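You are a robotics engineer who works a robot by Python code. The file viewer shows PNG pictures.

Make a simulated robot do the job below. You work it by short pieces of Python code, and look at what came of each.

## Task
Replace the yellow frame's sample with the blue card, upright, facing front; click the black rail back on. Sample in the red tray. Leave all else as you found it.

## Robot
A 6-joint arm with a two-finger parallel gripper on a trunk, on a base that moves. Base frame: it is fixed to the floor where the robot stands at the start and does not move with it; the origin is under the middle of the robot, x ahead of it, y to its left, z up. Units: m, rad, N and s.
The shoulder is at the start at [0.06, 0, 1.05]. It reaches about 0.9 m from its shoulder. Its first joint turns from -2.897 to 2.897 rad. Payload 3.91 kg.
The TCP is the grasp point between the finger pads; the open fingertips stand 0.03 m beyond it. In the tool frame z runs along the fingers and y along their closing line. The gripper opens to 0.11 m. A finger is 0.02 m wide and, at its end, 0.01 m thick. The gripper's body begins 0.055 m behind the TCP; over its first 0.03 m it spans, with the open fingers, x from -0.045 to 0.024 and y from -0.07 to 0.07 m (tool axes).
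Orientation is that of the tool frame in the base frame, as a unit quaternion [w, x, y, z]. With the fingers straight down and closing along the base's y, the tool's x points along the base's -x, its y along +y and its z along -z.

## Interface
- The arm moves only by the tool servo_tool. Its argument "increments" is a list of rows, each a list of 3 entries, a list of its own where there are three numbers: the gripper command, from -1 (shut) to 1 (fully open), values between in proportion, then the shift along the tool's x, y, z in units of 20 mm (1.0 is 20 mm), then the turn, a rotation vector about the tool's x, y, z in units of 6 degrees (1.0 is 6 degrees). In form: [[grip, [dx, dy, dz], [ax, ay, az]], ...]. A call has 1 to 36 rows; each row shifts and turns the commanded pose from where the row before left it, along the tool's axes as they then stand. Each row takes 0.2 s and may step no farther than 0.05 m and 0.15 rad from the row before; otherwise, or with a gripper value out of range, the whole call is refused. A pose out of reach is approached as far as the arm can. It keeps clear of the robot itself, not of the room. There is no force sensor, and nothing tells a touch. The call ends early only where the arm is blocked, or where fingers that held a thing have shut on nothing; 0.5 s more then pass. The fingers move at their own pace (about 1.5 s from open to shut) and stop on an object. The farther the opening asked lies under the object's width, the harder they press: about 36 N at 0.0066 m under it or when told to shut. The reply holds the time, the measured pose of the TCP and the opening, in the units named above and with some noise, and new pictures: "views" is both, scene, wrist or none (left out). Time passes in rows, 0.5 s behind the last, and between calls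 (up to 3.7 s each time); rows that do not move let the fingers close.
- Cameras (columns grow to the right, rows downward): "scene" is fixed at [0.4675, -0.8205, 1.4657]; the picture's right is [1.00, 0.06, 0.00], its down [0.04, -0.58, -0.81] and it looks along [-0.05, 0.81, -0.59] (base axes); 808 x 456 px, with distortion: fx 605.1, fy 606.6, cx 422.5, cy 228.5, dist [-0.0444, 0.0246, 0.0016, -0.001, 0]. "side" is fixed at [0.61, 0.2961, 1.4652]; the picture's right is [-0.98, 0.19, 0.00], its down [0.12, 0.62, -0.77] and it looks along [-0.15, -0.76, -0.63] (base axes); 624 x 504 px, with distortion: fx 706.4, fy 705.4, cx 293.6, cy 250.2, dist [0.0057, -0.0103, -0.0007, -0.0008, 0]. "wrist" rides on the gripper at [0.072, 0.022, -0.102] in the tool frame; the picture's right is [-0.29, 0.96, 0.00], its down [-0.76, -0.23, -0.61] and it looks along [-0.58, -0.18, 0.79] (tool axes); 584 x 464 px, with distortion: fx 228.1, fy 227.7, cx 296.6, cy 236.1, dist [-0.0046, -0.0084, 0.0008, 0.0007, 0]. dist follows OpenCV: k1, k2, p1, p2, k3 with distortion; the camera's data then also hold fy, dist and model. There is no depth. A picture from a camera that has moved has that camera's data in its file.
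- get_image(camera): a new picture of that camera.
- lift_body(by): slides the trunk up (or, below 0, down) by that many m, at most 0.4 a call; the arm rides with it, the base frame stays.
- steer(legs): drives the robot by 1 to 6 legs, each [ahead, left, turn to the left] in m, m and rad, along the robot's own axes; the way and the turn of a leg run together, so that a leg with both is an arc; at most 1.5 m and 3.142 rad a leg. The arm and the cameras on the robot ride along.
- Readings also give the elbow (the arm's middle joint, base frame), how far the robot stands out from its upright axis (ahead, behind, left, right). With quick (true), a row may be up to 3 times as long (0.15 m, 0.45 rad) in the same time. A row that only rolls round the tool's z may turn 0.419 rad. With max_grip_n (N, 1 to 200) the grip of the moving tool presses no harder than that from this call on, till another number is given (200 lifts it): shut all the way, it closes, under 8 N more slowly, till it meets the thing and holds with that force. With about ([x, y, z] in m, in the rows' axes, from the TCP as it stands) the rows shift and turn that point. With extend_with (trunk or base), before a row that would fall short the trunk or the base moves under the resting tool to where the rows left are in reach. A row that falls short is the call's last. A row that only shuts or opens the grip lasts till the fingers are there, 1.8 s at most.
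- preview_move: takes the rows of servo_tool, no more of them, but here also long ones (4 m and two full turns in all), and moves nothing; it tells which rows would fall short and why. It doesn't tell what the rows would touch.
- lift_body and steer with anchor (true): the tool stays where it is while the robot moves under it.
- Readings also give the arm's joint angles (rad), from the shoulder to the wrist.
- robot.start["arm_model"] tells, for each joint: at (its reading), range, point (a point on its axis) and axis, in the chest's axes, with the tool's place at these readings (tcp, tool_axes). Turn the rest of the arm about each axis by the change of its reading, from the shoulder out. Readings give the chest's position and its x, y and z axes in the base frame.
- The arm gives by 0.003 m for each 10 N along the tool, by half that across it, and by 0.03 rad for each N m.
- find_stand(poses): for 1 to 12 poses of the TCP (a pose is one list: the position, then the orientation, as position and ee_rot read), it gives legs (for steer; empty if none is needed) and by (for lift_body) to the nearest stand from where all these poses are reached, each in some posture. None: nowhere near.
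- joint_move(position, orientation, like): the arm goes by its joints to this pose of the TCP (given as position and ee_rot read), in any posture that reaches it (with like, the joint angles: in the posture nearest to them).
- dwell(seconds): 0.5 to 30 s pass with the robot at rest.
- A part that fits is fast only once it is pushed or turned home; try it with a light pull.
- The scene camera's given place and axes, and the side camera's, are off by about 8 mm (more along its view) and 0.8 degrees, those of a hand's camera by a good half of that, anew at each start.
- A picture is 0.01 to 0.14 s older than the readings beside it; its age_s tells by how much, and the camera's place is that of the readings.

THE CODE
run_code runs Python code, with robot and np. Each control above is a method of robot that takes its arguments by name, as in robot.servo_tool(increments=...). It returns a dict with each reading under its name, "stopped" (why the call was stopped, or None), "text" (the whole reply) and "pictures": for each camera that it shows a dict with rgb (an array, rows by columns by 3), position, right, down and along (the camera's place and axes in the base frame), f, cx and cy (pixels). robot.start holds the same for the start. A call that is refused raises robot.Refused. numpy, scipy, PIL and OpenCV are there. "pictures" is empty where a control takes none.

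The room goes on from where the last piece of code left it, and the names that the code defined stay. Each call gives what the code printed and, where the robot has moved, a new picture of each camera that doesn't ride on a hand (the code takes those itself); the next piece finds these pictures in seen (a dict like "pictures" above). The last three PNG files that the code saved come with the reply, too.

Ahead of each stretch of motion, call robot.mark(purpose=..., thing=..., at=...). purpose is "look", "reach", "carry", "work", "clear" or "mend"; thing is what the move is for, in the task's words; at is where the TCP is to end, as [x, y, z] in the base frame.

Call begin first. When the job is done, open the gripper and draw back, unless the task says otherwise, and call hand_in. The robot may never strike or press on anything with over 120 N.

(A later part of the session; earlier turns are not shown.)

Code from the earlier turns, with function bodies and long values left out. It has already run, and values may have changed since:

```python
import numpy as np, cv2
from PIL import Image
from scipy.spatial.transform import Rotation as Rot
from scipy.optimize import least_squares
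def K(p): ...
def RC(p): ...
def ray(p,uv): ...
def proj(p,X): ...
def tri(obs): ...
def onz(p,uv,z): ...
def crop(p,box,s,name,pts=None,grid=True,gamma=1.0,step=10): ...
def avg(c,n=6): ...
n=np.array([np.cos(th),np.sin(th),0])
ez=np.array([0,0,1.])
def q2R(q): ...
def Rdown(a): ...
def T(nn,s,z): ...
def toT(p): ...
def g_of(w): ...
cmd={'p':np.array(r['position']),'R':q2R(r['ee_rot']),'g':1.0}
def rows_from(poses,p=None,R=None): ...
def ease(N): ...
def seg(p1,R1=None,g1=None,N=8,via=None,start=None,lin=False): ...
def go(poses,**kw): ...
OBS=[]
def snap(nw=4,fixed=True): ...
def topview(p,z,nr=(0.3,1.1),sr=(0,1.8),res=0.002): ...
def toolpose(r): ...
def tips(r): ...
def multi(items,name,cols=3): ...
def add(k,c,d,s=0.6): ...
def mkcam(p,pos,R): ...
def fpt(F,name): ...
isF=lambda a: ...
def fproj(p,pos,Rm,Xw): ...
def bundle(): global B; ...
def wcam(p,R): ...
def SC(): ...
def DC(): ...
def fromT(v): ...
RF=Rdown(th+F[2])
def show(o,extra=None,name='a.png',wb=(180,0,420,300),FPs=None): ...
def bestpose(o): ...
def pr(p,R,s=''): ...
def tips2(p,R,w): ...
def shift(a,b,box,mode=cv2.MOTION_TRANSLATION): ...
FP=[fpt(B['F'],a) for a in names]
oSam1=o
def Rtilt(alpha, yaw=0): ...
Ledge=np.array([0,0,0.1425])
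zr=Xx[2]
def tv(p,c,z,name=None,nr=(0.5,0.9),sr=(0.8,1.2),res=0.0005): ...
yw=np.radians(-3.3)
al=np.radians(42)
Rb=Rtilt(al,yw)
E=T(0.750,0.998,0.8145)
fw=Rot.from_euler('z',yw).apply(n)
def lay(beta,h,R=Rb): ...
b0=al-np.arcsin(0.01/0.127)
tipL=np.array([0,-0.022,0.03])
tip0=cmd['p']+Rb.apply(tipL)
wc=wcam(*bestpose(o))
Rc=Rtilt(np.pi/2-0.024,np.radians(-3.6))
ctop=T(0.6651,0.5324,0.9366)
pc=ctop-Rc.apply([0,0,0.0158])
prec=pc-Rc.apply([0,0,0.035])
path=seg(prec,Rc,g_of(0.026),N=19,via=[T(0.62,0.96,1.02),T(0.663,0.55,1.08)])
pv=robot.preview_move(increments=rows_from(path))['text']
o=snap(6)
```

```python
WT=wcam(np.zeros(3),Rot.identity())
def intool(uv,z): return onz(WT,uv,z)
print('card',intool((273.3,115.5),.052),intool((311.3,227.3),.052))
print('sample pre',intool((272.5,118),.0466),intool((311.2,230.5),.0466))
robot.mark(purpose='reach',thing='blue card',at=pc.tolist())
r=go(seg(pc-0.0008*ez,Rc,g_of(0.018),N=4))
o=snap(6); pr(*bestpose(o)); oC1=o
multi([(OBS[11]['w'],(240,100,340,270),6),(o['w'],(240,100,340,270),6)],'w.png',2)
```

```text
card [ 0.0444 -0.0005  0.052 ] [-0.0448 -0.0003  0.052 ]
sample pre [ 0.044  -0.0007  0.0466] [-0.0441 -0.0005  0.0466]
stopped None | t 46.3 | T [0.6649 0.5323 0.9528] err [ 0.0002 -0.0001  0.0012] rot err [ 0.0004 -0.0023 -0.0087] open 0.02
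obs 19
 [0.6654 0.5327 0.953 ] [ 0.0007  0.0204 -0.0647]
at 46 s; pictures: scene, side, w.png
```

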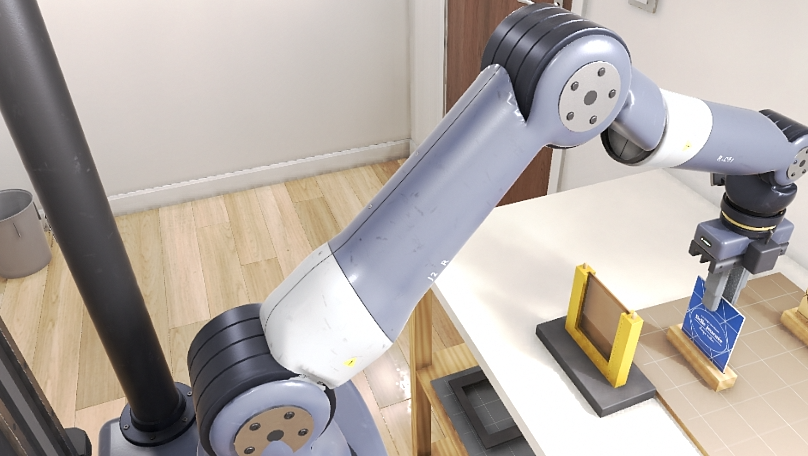

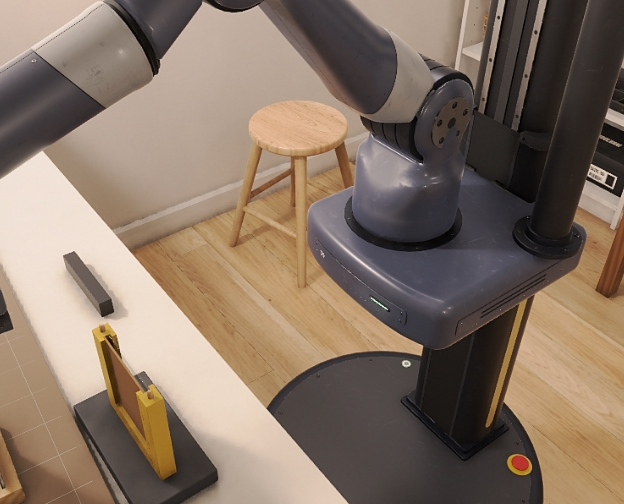

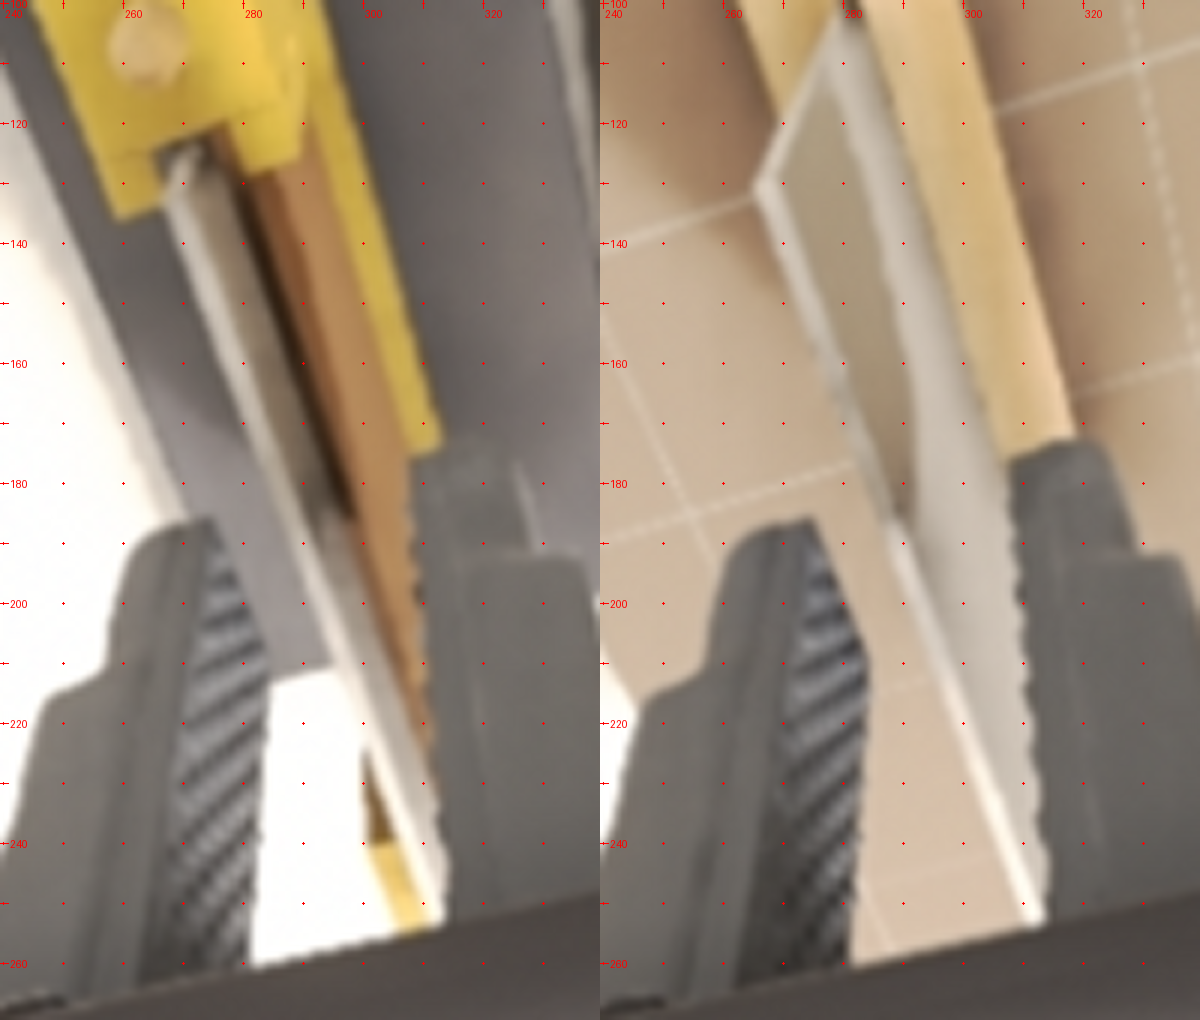

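```python
p1=cmd['p']+fromT([-0.0005,0,-0.0007])
r=go([(p1,Rc,g_of(0.014)),(p1,Rc,-1.0)],max_grip_n=20)
oC2=snap(4)
assert r['opening']>0.0003
robot.mark(purpose='carry',thing='blue card',at=(p1+0.04*ez).tolist())
r=go(seg(p1+0.04*ez-0.0003*n,N=5))
o=snap(6); oC3=o
multi([(oSam1['w'],(250,80,330,200),7),(oC2['w'],(250,80,330,200),7),(o['w'],(250,80,330,200),7)],'w.png',3)
crop(o['s'],(655,230,808,400),6,'a.png',pts=proj(SC(),[B['pts'][a] for a in ['sFL','sFR','sBL','sBR']]))
```

```text
stopped None | t 47.5 | T [0.6649 0.5314 0.9516] err [ 0.0007 -0.001   0.0007] rot err [-0.0031 -0.0003 -0.0071] open 0.0008
obs 20
stopped None | t 49.0 | T [0.6644 0.5323 0.9914] err [ 0.0005 -0.0001  0.0005] rot err [-0.0031 -0.0003 -0.0071] open 0.0008
obs 21
at 49 s; pictures: scene, side, w.png, a.png
```

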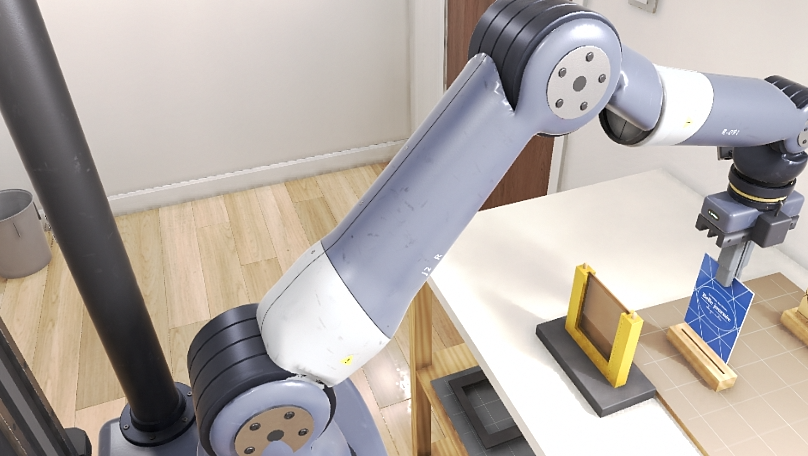

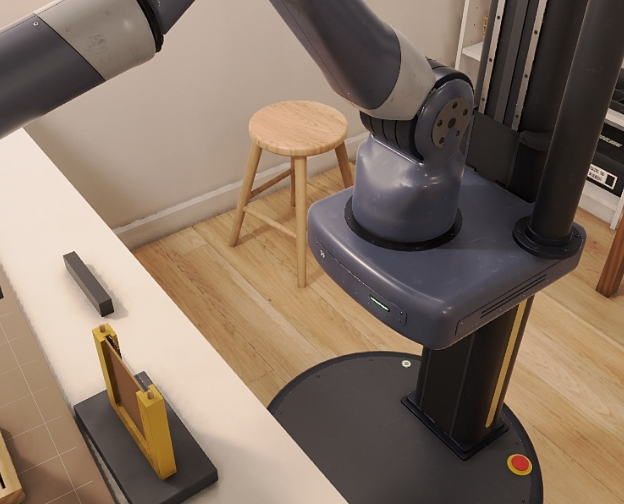

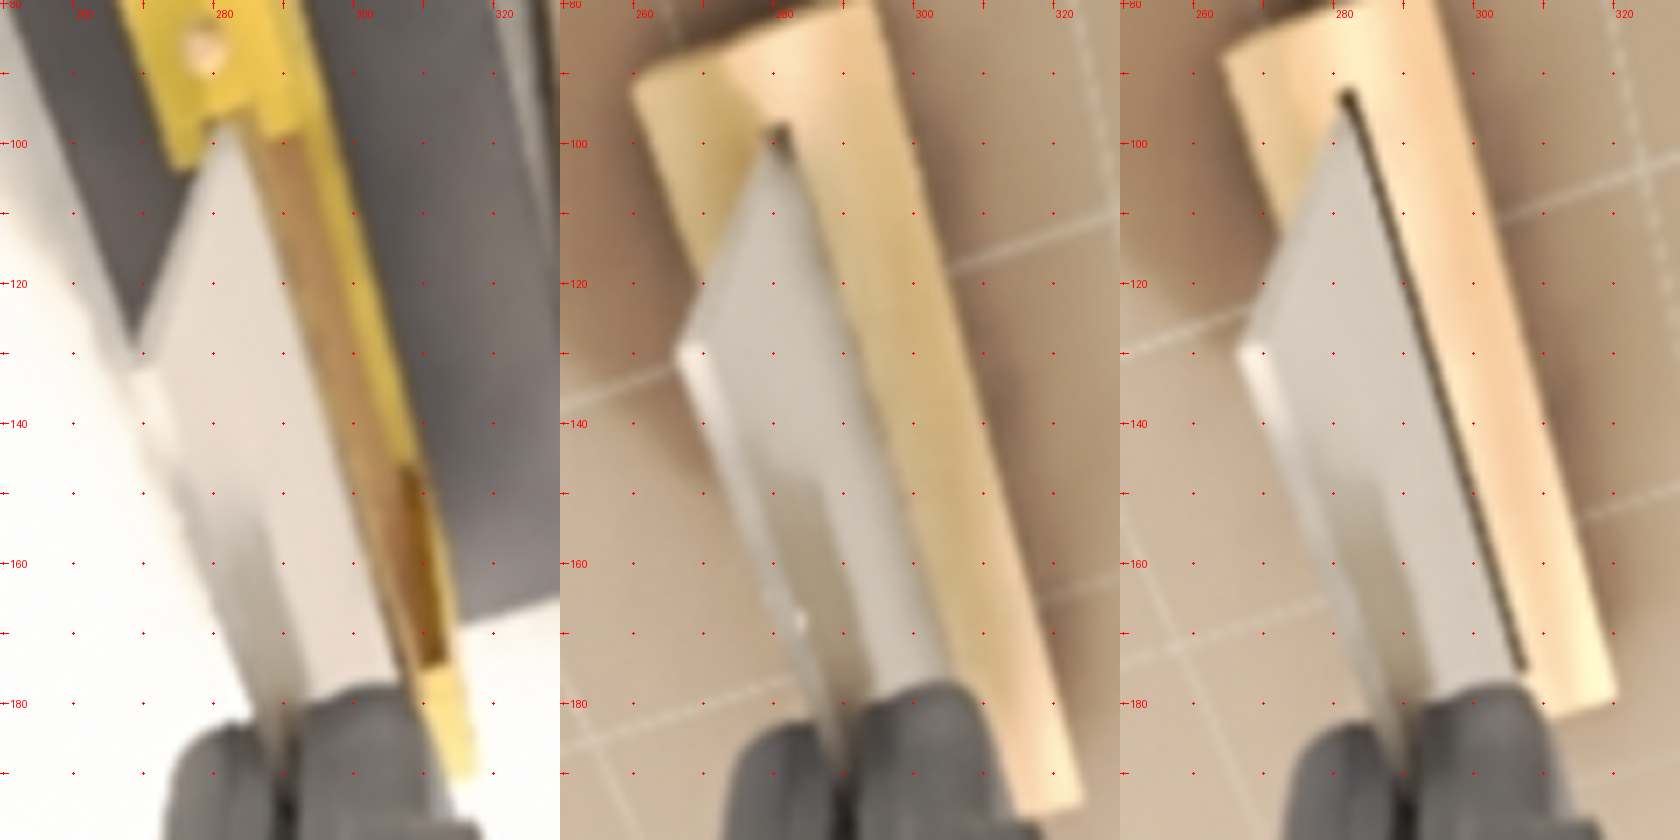

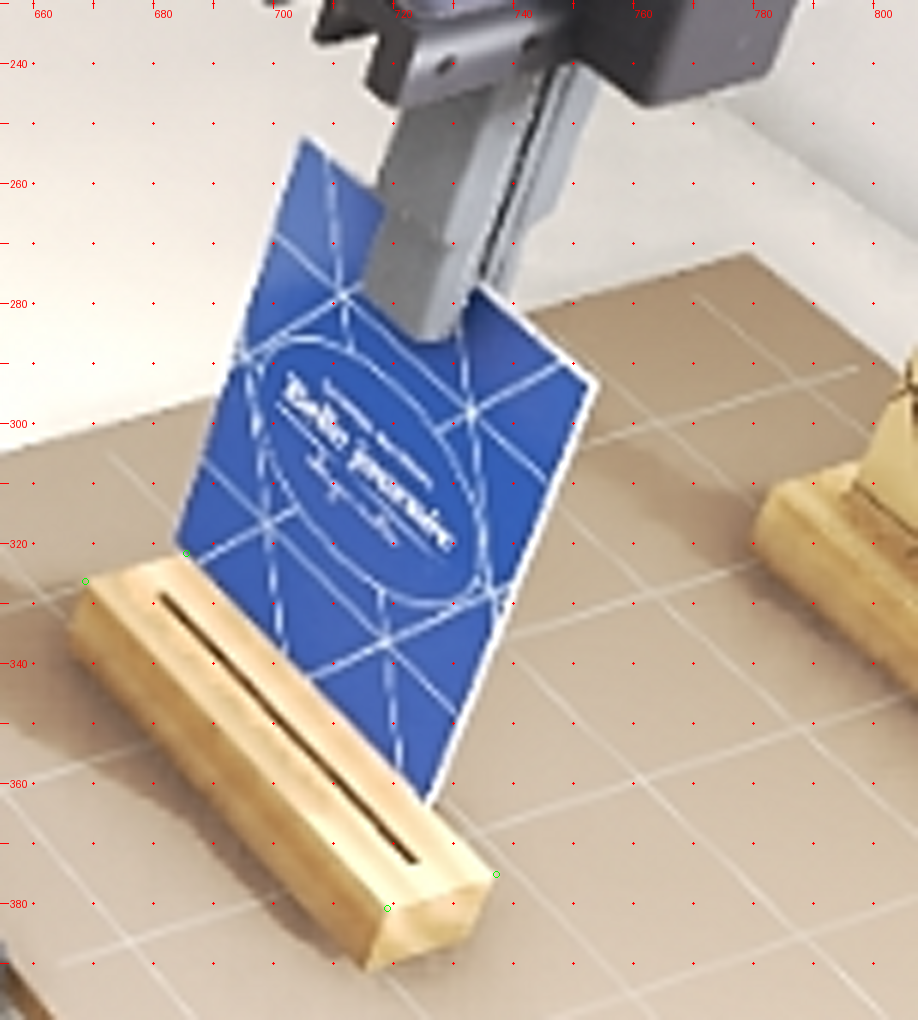

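```python
cmd['p']=cmd['p']+fromT([0.0005,-0.0002,0.0008]); cmd['R']=Rot.from_rotvec(fromT([0,-.001,-.0045]))*cmd['R']
pI=T(0.5285,0.4706,1.095)
path=seg(pI,RF,N=14,via=[T(0.664,0.532,1.12),T(0.60,0.50,1.15),T(0.5285,0.4706,1.14)])
print(np.array([toT(p[0]+p[1].apply(Ledge)) for p in path]), np.linalg.norm(np.diff([p[0] for p in path],axis=0),axis=1).max())
pv=robot.preview_move(increments=rows_from(path))['text'];print(pv)
assert 'every row' in pv
robot.mark(purpose='carry',thing='blue card to the yellow frame',at=pI.tolist())
r=go(path)
o=snap(8); pr(*bestpose(o)); oI0=o
crop(o['w'],(230,40,340,200),7,'w.png',pts=proj(wcam(*bestpose(o)),[fpt(B['F'],a) for a in ['btFL','btFR','ytFL','ytBL','ybBL','ytFR']]+[B['pts'][a] for a in ['pegL']]))
multi([(o['s'],(560,175,670,335),7,dict(gamma=1.0)),(o['d'],(75,255,175,415),7,dict(gamma=.8))],'a.png',2)
```

```text
[[0.6671 0.5321 0.8662]
 [0.6646 0.531  0.8891]
 [0.659  0.5283 0.9143]
 [0.6493 0.5238 0.9384]
 [0.6356 0.5174 0.959 ]
 [0.6185 0.5096 0.9745]
 [0.5993 0.5009 0.9842]
 [0.58   0.4923 0.9882]
 [0.5624 0.4847 0.9872]
 [0.548  0.4786 0.9823]
 [0.5378 0.4743 0.9749]
 [0.5318 0.4718 0.9664]
 [0.5291 0.4708 0.9585]
 [0.5285 0.4706 0.9525]] 0.026272306701253956
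every row is in reach
stopped None | t 52.3 | T [0.5274 0.4707 1.0939] err [-0.0011  0.0001 -0.0011] rot err [ 0.0017 -0.0011  0.0017] open 0.0008
obs 22
 [0.5278 0.4707 1.0939] [ 0.0015 -0.0005  0.0025]
at 52 s; pictures: scene, side, w.png, a.png
```

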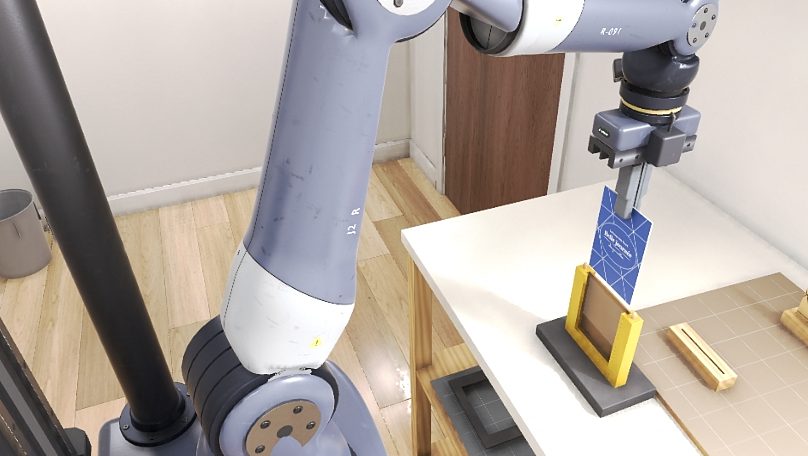

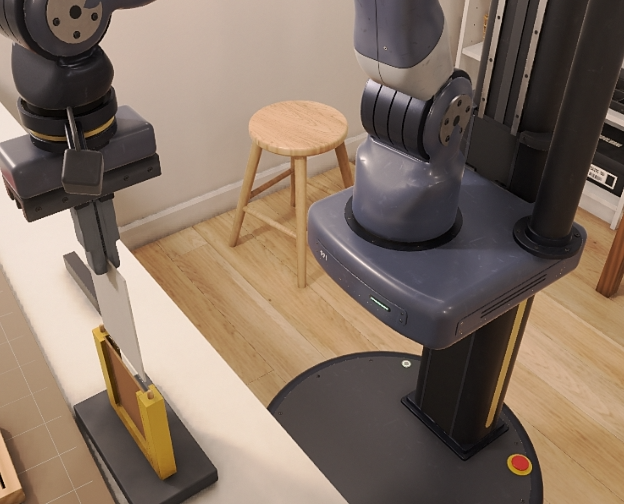

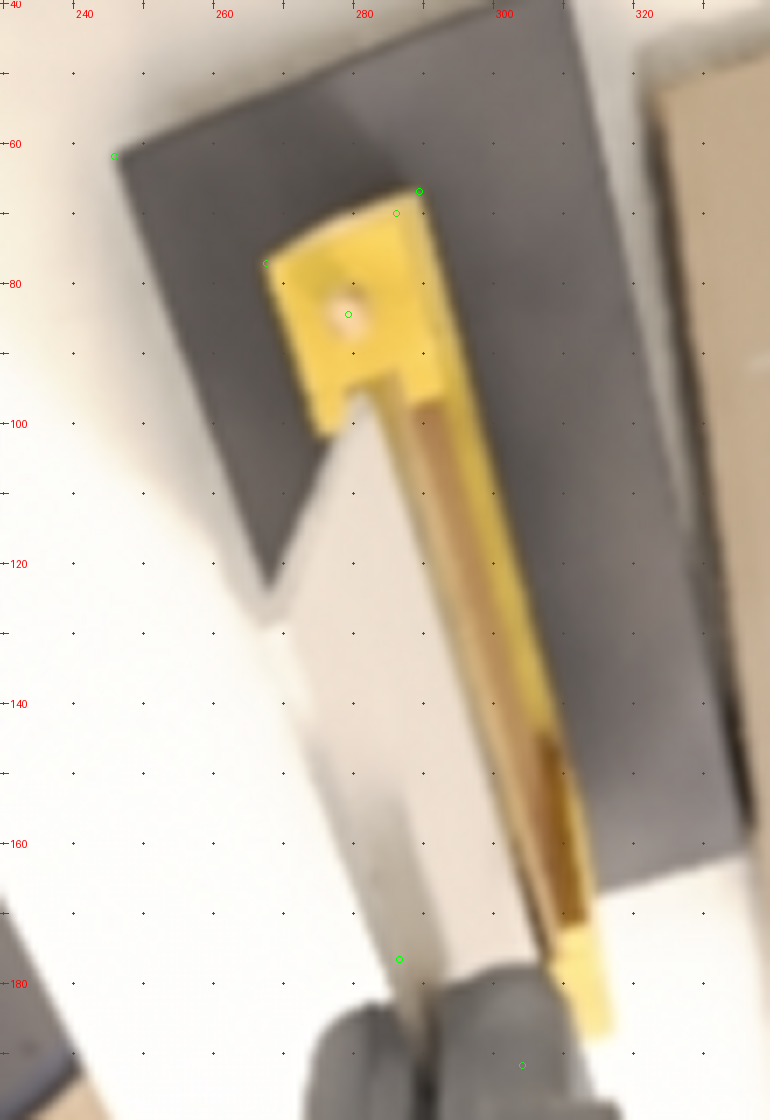

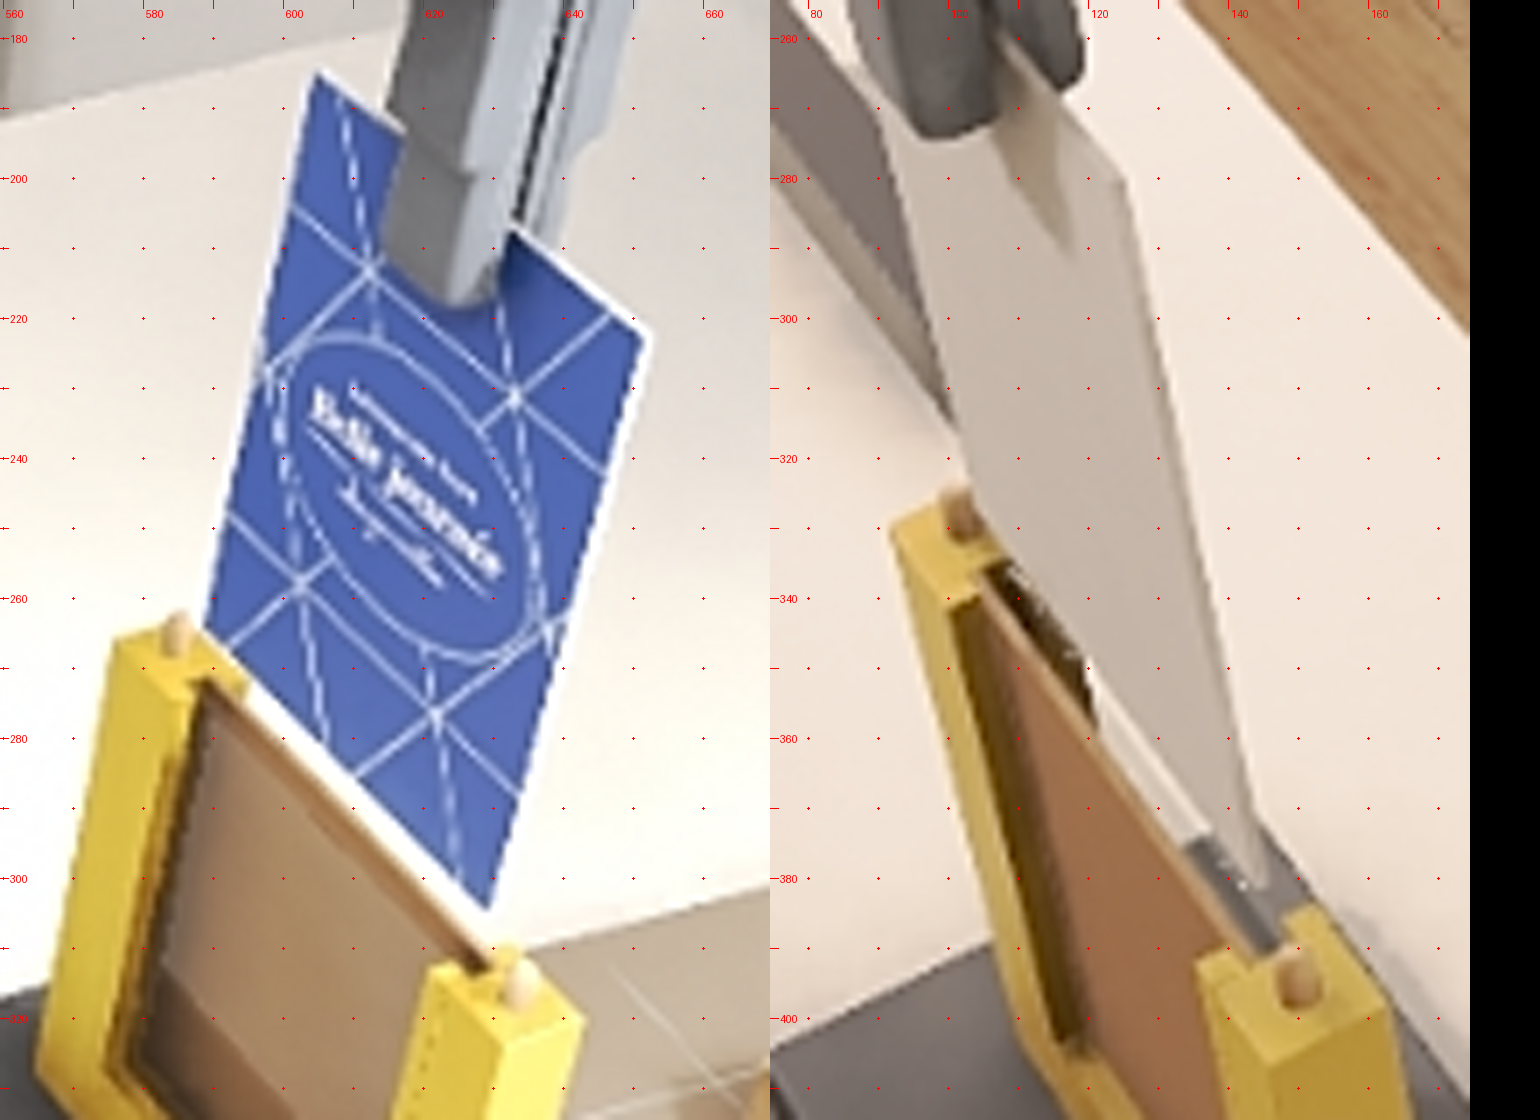

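```python
from scipy.ndimage import map_coordinates, gaussian_filter1d
def edge_meas(img,cam,A,Bq,wts,sign=0,rng=1.6,nseg=3):
    # returns points on the picture's edge near the projected segment A-Bq
    g=img.astype(float)@np.array(wts,float); out=[]
    for k in range(nseg):
        u=np.linspace(k/nseg,(k+1)/nseg,25)[:,None]; uv=proj(cam,A*(1-u)+Bq*u)
        d=uv[-1]-uv[0]; d/=np.linalg.norm(d); nn=np.array([-d[1],d[0]])
        if (nn[0] if abs(nn[0])>abs(nn[1])*.5 else nn[1])<0: nn=-nn
        offs=np.arange(-rng-1,rng+1.01,.05); pts=uv[:,None]+offs[None,:,None]*nn
        prof=map_coordinates(g,[pts[...,1],pts[...,0]],order=3).mean(0)
        gr=gaussian_filter1d(np.gradient(prof,.05),5); gr=np.abs(gr) if sign==0 else gr*sign
        gr[np.abs(offs)>rng]=-1e9; i=gr.argmax()
        out.append(((k+.5)/nseg,uv[12]+offs[i]*nn,nn,offs[i],gr[i]))
    return out
Fq=B['F']; RFz=Rot.from_euler('z',Fq[2])
def FL(a,b,z): return T(Fq[0],Fq[1],z)+RFz.apply(T(a,b,0))
def toF(p): return toT(RFz.inv().apply(np.array(p)-T(Fq[0],Fq[1],0)))
hn,hs,zy=0.009,0.0617,Fq[5]
Y=(.5,.5,-1)
frame_edges={'s':[((-hn,-hs,.88),(-hn,-hs,.935)),((hn,hs,.88),(hn,hs,.935)),((-hn,.04,.88),(-hn,.04,.935))],
 'd':[((hn,hs,.88),(hn,hs,.935)),((-hn,-hs,.86),(-hn,-hs,.92)),((-hn,.043,zy),(-hn,.059,zy)),((.007,-.04,zy),(.005,-.04,zy))],
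 'w':[((-hn,-.058,zy),(-hn,-.043,zy)),((-.007,-hs,zy),(.007,-hs,zy)),((hn,-.055,Fq[4]),(hn,.03,Fq[4])),((hn,.043,zy),(hn,.058,zy))]}
def cams_of(o,pose=None): return {'s':SC(),'d':DC(),'w':wcam(*(pose or bestpose(o)))}
for o in (oSam1,oI0):
    cs=cams_of(o)
    for c in 'sdw':
        print(c,[np.round([m[3] for m in edge_meas(o[c]['rgb'],cs[c],FL(*a),FL(*b),Y,nseg=2)],2) for a,b in frame_edges[c]])
CW,CH,CT=0.0445,0.127,0.001
def cardpt(x,a,b,h): # x: n,s,z of bottom centre (frame axes), yaw, lean, roll
    return FL(x[0]+a*CT+x[3]*b*CW+x[4]*h*CH, x[1]+b*CW+x[5]*h*CH, x[2]+h*CH-x[5]*b*CW)
def overlay(o,x,name,pose=None):
    cs=cams_of(o,pose); pts=[cardpt(x,a,b,h) for a in(-1,1) for b in(-1,1) for h in(0,1)]+[FL(a,b*.0455,zy) for a in(-.004,.004) for b in(-1,1)]+[FL(a*hn,b*hs,zy) for a in(-1,1) for b in(-1,1)]
    k=lambda c:dict(pts=proj(cs[c],pts),grid=False)
    multi([(o['s'],(570,250,606,286),15,k('s')),(o['s'],(612,292,648,328),15,k('s')),(o['w'],(263,72,299,108),15,k('w')),(o['d'],(130,374,166,410),15,k('d')),(o['d'],(87,314,123,350),15,k('d')),(o['w'],(288,158,324,194),15,k('w'))],name,3)
card_edges=[('s',(-1,-1,.1),(-1,-1,.95),(1,0,0),-1),('s',(-1,1,.1),(-1,1,.95),(1,0,0),1),('s',(-1,-.6,0),(-1,.9,0),(1,0,0),-1),('s',(-1,.45,1),(-1,.95,1),(1,0,0),1),('s',(-1,-.95,1),(-1,-.5,1),(1,0,0),1),
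 ('d',(-1,-1,.15),(-1,-1,.95),(1,1,1),1),('d',(1,1,.2),(1,1,.55),(1,1,1),1),('d',(1,-.5,0),(1,0,0),(1,1,1),-1),('d',(1,.3,0),(1,.65,0),(1,1,1),1),
 ('w',(-1,-1,.35),(-1,-1,.85),(1,1,1),1),('w',(1,-.85,0),(1,.7,0),(0,0,1),-1)]
def fitcard(o,x0,edges=card_edges,pose=None,verbose=True):
    cs=cams_of(o,pose); x=np.array(x0,float)
    for it in range(3):
        ms=[(c,np.array(a),np.array(b),edge_meas(o[c]['rgb'],cs[c],cardpt(x,*a),cardpt(x,*b),w,sg,rng=2.5 if it==0 else 1.3)) for c,a,b,w,sg in edges]
        def res(x): return np.array([(proj(cs[c],cardpt(x,*(a*(1-m[0])+b*m[0])))[0]-m[1])@m[2] for c,a,b,mm in ms for m in mm])
        sol=least_squares(res,x,x_scale=.001,loss='soft_l1',f_scale=.4);x=sol.x
    if verbose: print(np.round(sol.fun.reshape(-1,3).T,2))
    print('card',x,'sd',.3*np.sqrt(np.diag(np.linalg.inv(sol.jac.T@sol.jac)))); return x
x=fitcard(oI0,[-.001,0,.951,0,0,0]); overlay(oI0,x,'a.png')
eS=list(card_edges); eS[2]=('s',(-1,-.6,0),(-1,.9,0),(0,0,1),1); eS[7]=('d',(1,-.5,0),(1,0,0),(1,1,1),-1)
xs=fitcard(oSam1,[-.0005,0,.944,0,0,0],eS); overlay(oSam1,xs,'b.png')
```

```text
s [array([ 0.15, -0.  ]), array([0.55, 0.75]), array([0.35, 0.45])]
d [array([0.3, 0.3]), array([-0.1 , -0.15]), array([-0.85,  1.35]), array([0.1 , 0.15])]
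w [array([-0.65, -0.7 ]), array([-0.65, -0.15]), array([-0.2, -0.4]), array([ 0.3, -0.2])]
s [array([ 0.2, -0. ]), array([0.45, 0.5 ]), array([0.35, 0.4 ])]
d [array([0.3, 0.3]), array([-0.1 , -0.15]), array([1.5, 1.6]), array([0.15, 0.2 ])]
w [array([-0.35, -0.35]), array([-0.9, -1. ]), array([-0.1 , -0.25]), array([ 0.3, -0.1])]
[[-0.3  -0.07 -0.08  0.06  0.18  0.2  -0.08 -0.09 -0.04  0.3   0.1 ]
 [-0.4  -0.16 -0.09  0.16  0.02  0.24  0.02 -0.09 -0.14  0.3   0.05]
 [-0.45 -0.16 -0.14  0.06 -0.18  0.19 -0.08 -0.09  1.21  0.35  0.14]]
card [-0.0005 -0.0008  0.9532  0.0026  0.0021  0.0048] sd [0.0001 0.0004 0.0002 0.0022 0.0025 0.0048]
[[-0.36 -0.29 -0.07  0.05  0.04  0.48 -0.06  0.37  0.    0.43  0.63]
 [-0.36 -0.24 -0.07  0.2  -0.16  0.27  0.09  0.11 -0.05  0.48  0.64]
 [-0.26 -0.19 -0.01  0.2  -0.71  0.06 -0.07  0.11  0.15  0.69  0.84]]
card [-0.     -0.0005  0.9437 -0.0013  0.0089 -0.0018] sd [0.0001 0.0004 0.0002 0.0024 0.0026 0.0054]
at 52 s; pictures: a.png, b.png
```

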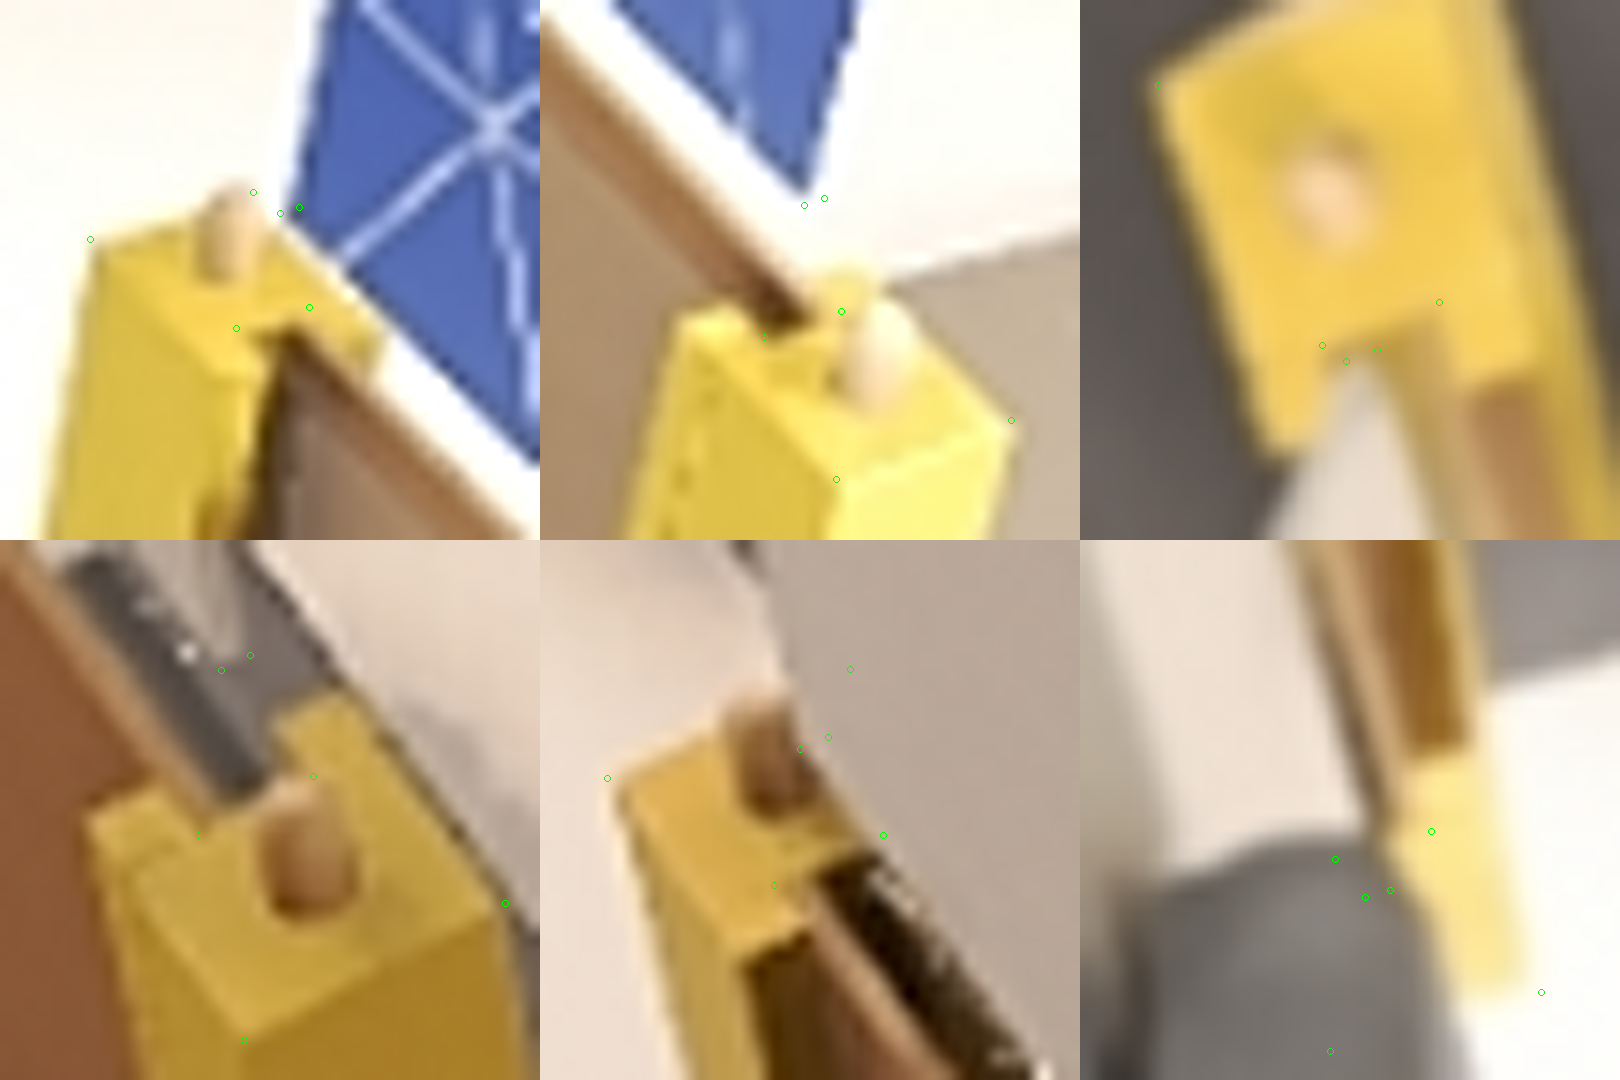

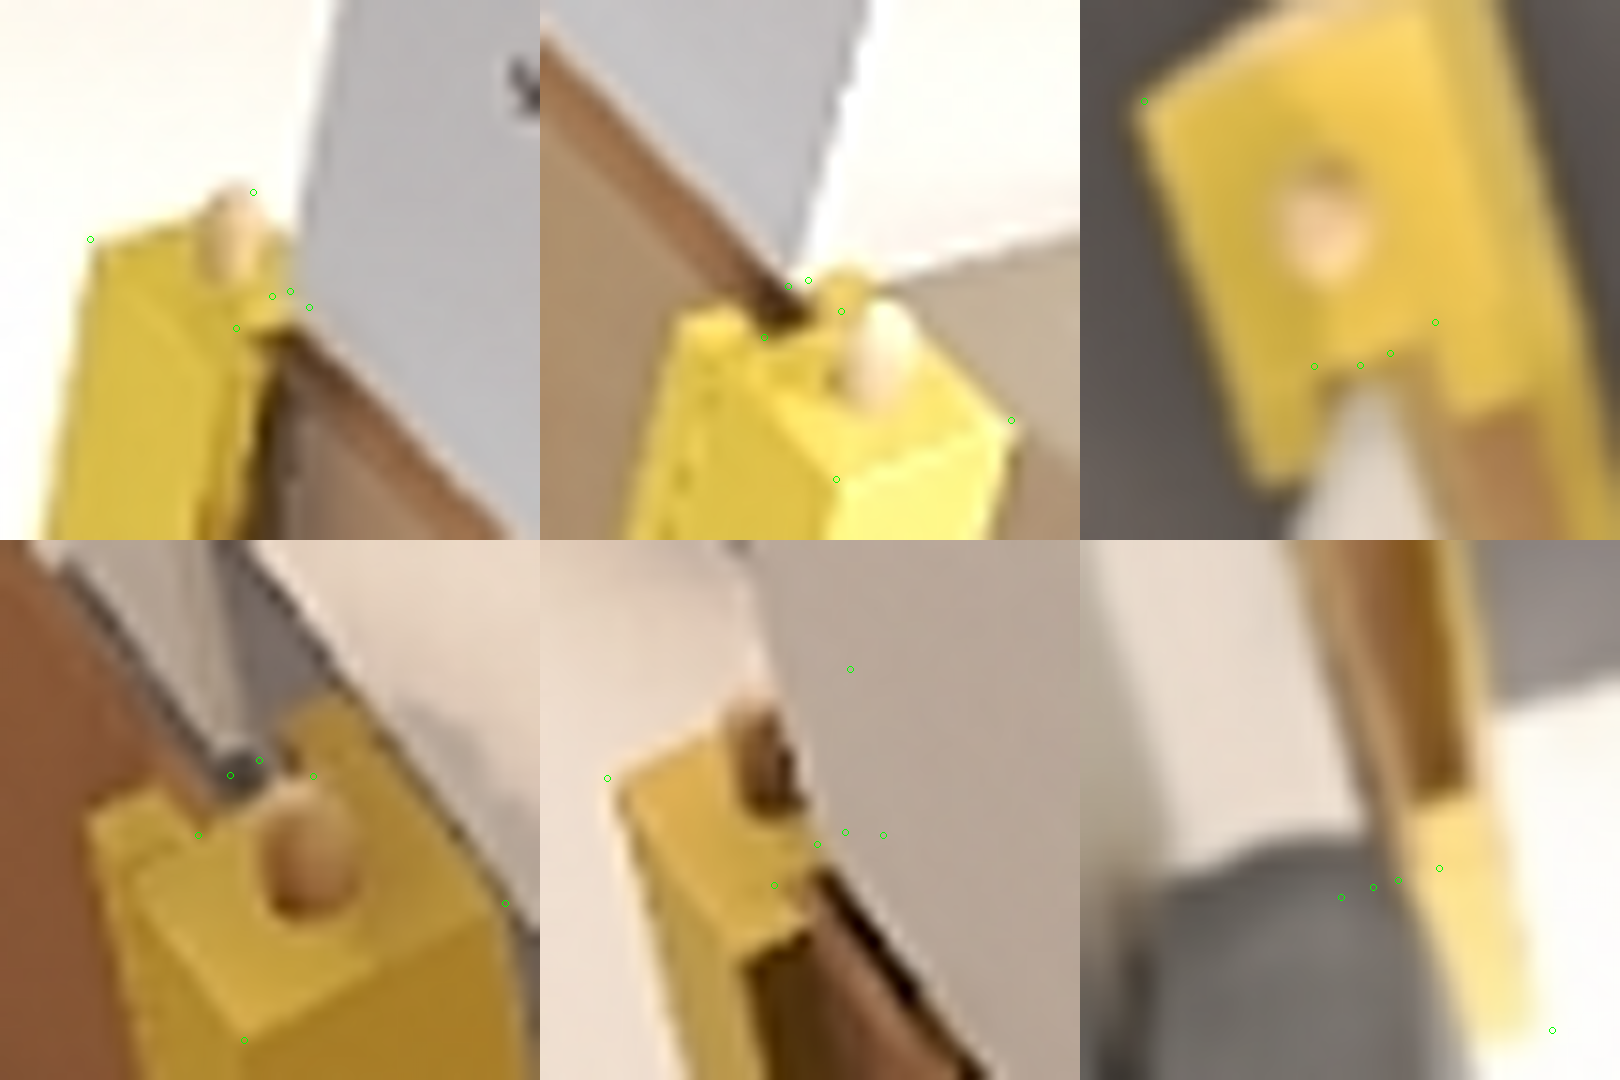

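```python
pI1=cmd['p']+fromT([0.0005,0.0006,-0.0102])
robot.mark(purpose='carry',thing='blue card into the yellow frame',at=T(0.5285,0.4703,0.973).tolist())
r=go(seg(pI1,N=3))
o=snap(8); pr(*bestpose(o)); oI1=o
eB=list(card_edges); eB[2]=('s',(-1,-.6,0),(-1,.9,0),(-1,0,1),1)
x=fitcard(o,[0,0,.943,0,0,0],eB); overlay(o,x,'a.png')
multi([(oSam1['w'],(266,82,298,114),24,dict(step=5)),(o['w'],(266,82,298,114),24,dict(step=5))],'b.png',2)
```

```text
stopped None | t 53.1 | T [0.5284 0.472  1.0836] err [-0.0006  0.0008 -0.0012] rot err [ 0.0017 -0.0011  0.0017] open 0.0008
obs 23
 [0.5284 0.4714 1.0843] [ 0.0007 -0.0017  0.0017]
[[-0.2  -0.04 -0.16  0.11  0.05  0.25 -0.11  0.05 -0.05  0.35  0.05]
 [-0.35 -0.15 -0.16  0.06  0.1   0.14  0.14 -0.1   0.    0.25  0.15]
 [-0.35 -0.15 -0.1   0.12 -0.05  0.14  0.04 -0.05  0.1   0.24  0.35]]
card [0.     0.0002 0.9425 0.     0.003  0.001 ] sd [0.0001 0.0004 0.0002 0.0022 0.0025 0.0046]
at 53 s; pictures: scene, side, a.png, b.png
```

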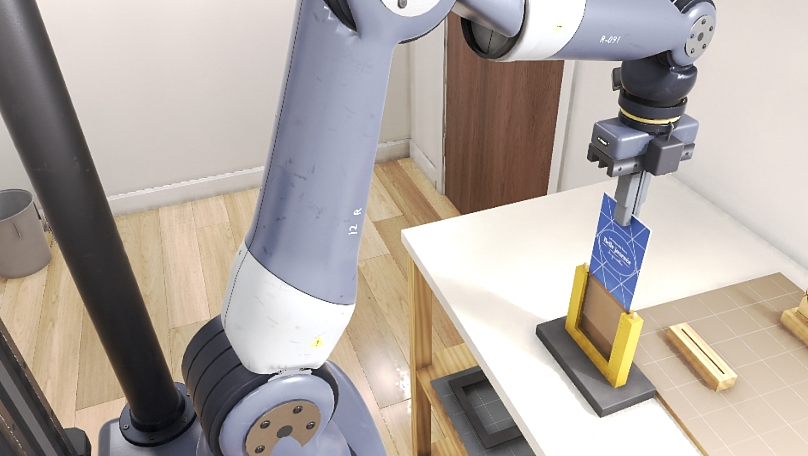

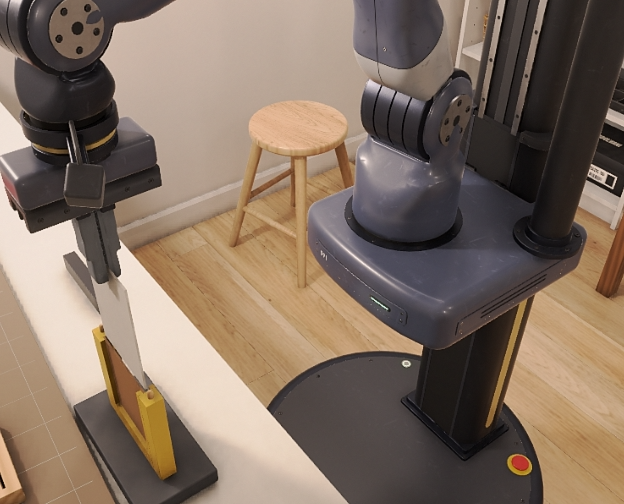

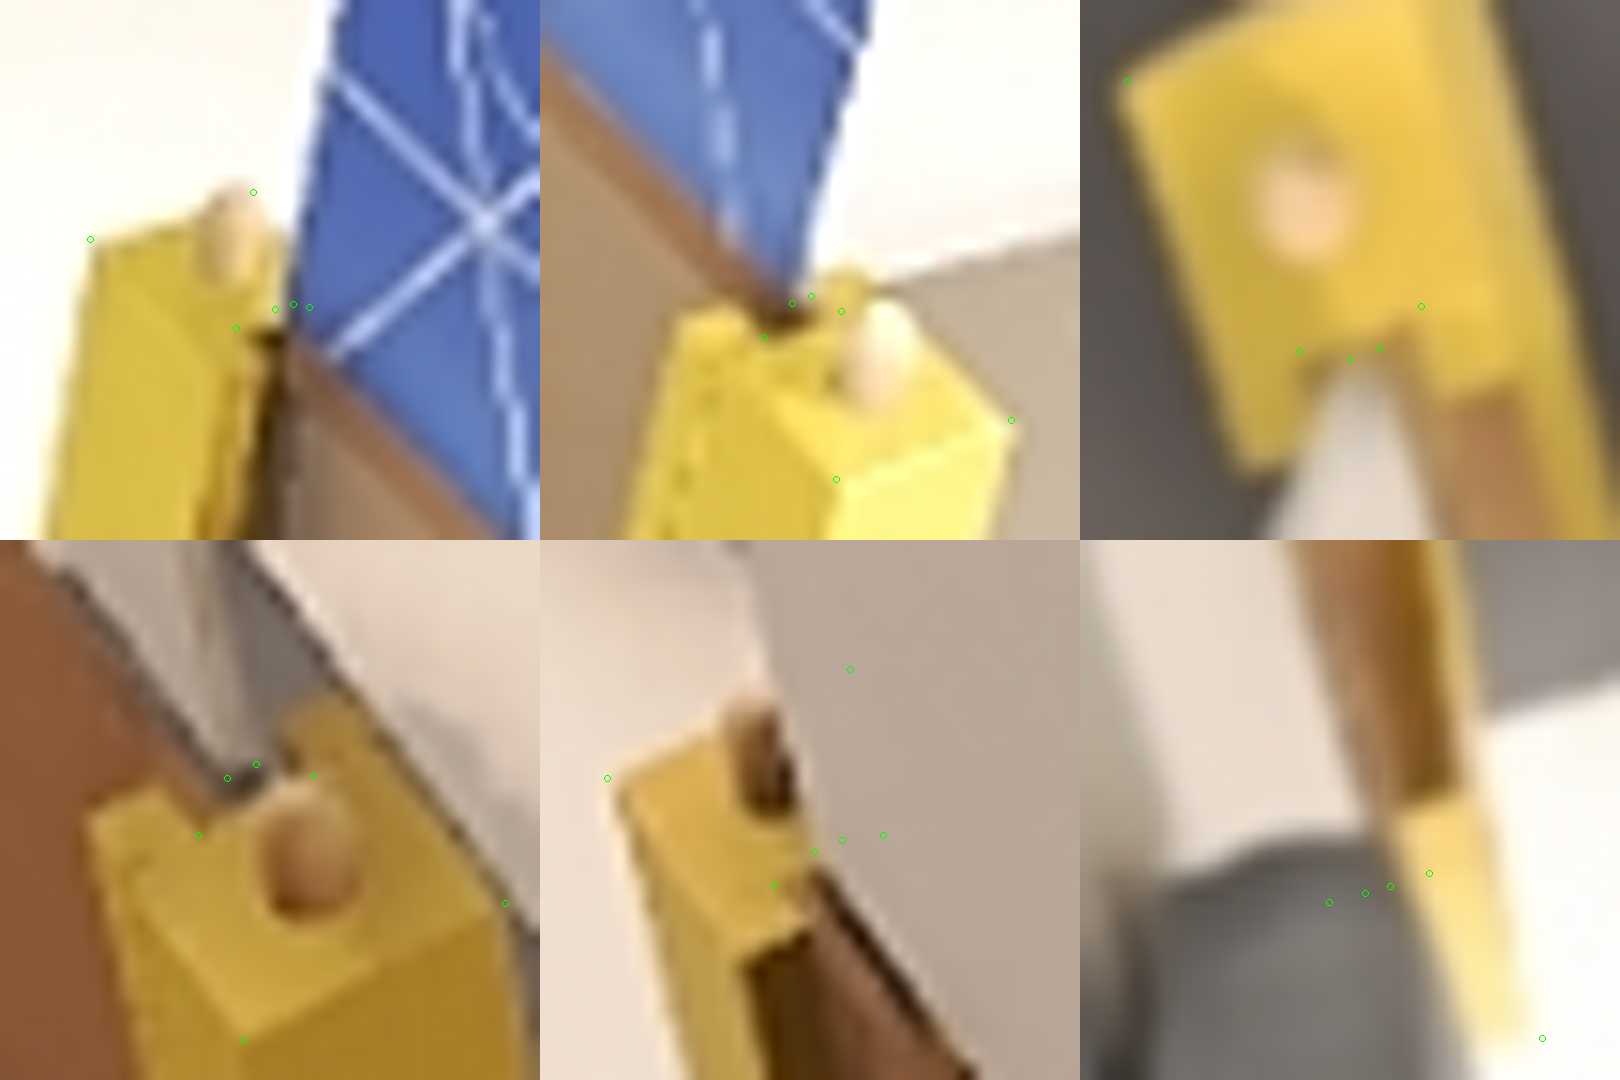

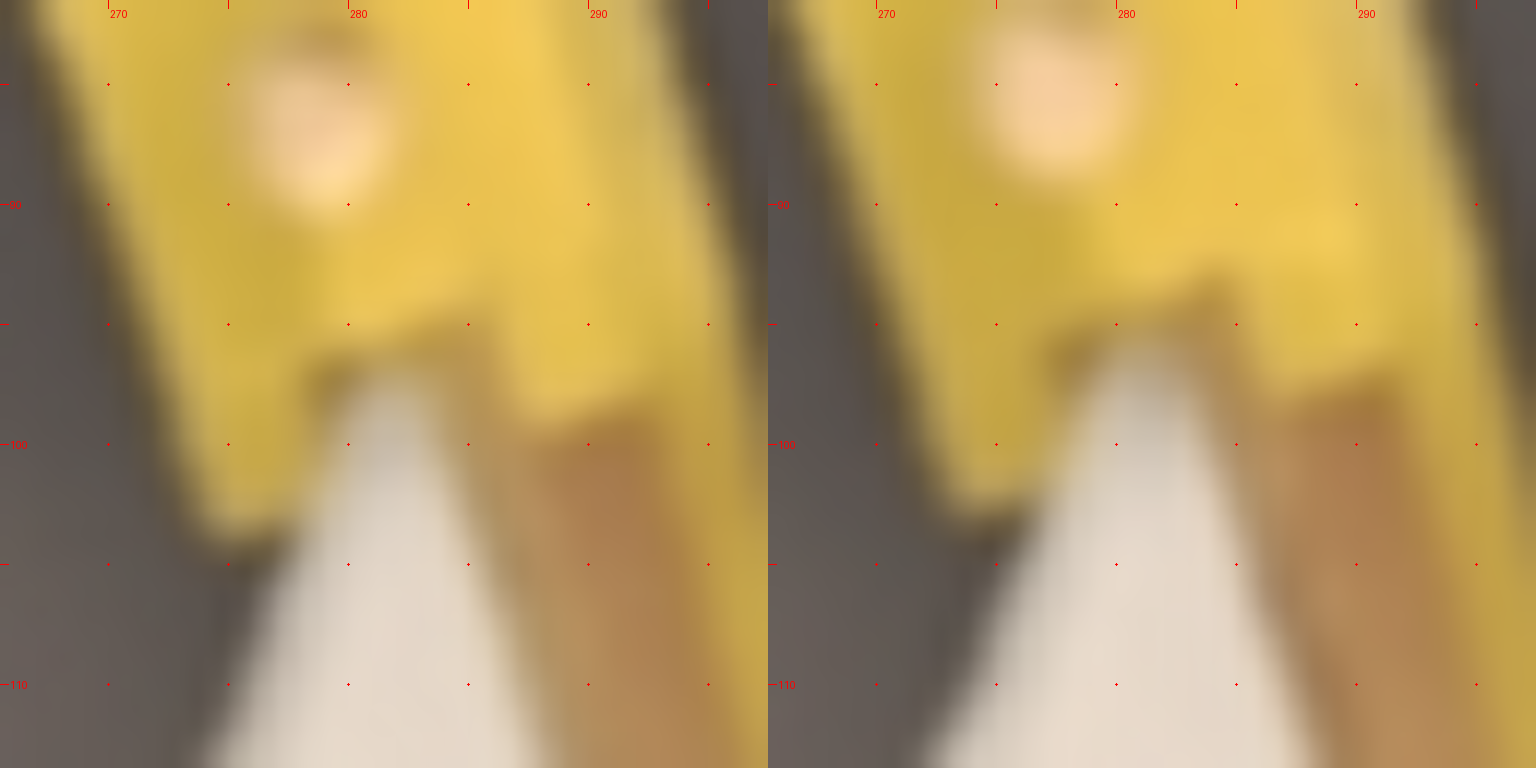

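```python
p=cmd['p']+fromT([0,0.0002,0])
r=go([(p-dz*ez,RF,-1) for dz in (0.001,0.0025,0.0045,0.007)])
o=snap(8); pr(*bestpose(o)); oI2=o
eC=[card_edges[i] for i in (0,1,3,4,5,6,9)]
x=fitcard(o,[0,0,.9358,0,0,0],eC); overlay(o,x,'a.png')
print('card in hand',shift(oI1['w'],o['w'],(268,135,300,180)),'card in scene',shift(oI1['s'],o['s'],(605,225,635,275)), proj(SC(),FL(0,0,1.0))-proj(SC(),FL(0,0,1.007)))
```

```text
stopped None | t 54.4 | T [0.5268 0.4724 1.0772] err [-0.0022  0.001  -0.0006] rot err [ 0.0017 -0.0011  0.0017] open 0.0008
obs 24
 [0.5279 0.4716 1.0777] [ 0.0002 -0.0008  0.0024]
[[-0.51 -0.55  0.01 -0.1   0.51 -1.3   0.73]
 [-0.66 -0.71  0.06 -0.1   0.01 -0.1   0.78]
 [-0.86 -0.96  0.11  0.    0.11 -0.05  0.58]]
card [ 0.0012 -0.0005  0.9352 -0.0018  0.0014 -0.004 ] sd [0.0005 0.0007 0.0005 0.0035 0.0068 0.0066]
card in hand (array([-0.1352,  0.1893]), 0.992) card in scene (array([4.2061, 0.9592]), 0.194) [[-0.9912  4.3867]]
at 54 s; pictures: scene, side, a.png
```

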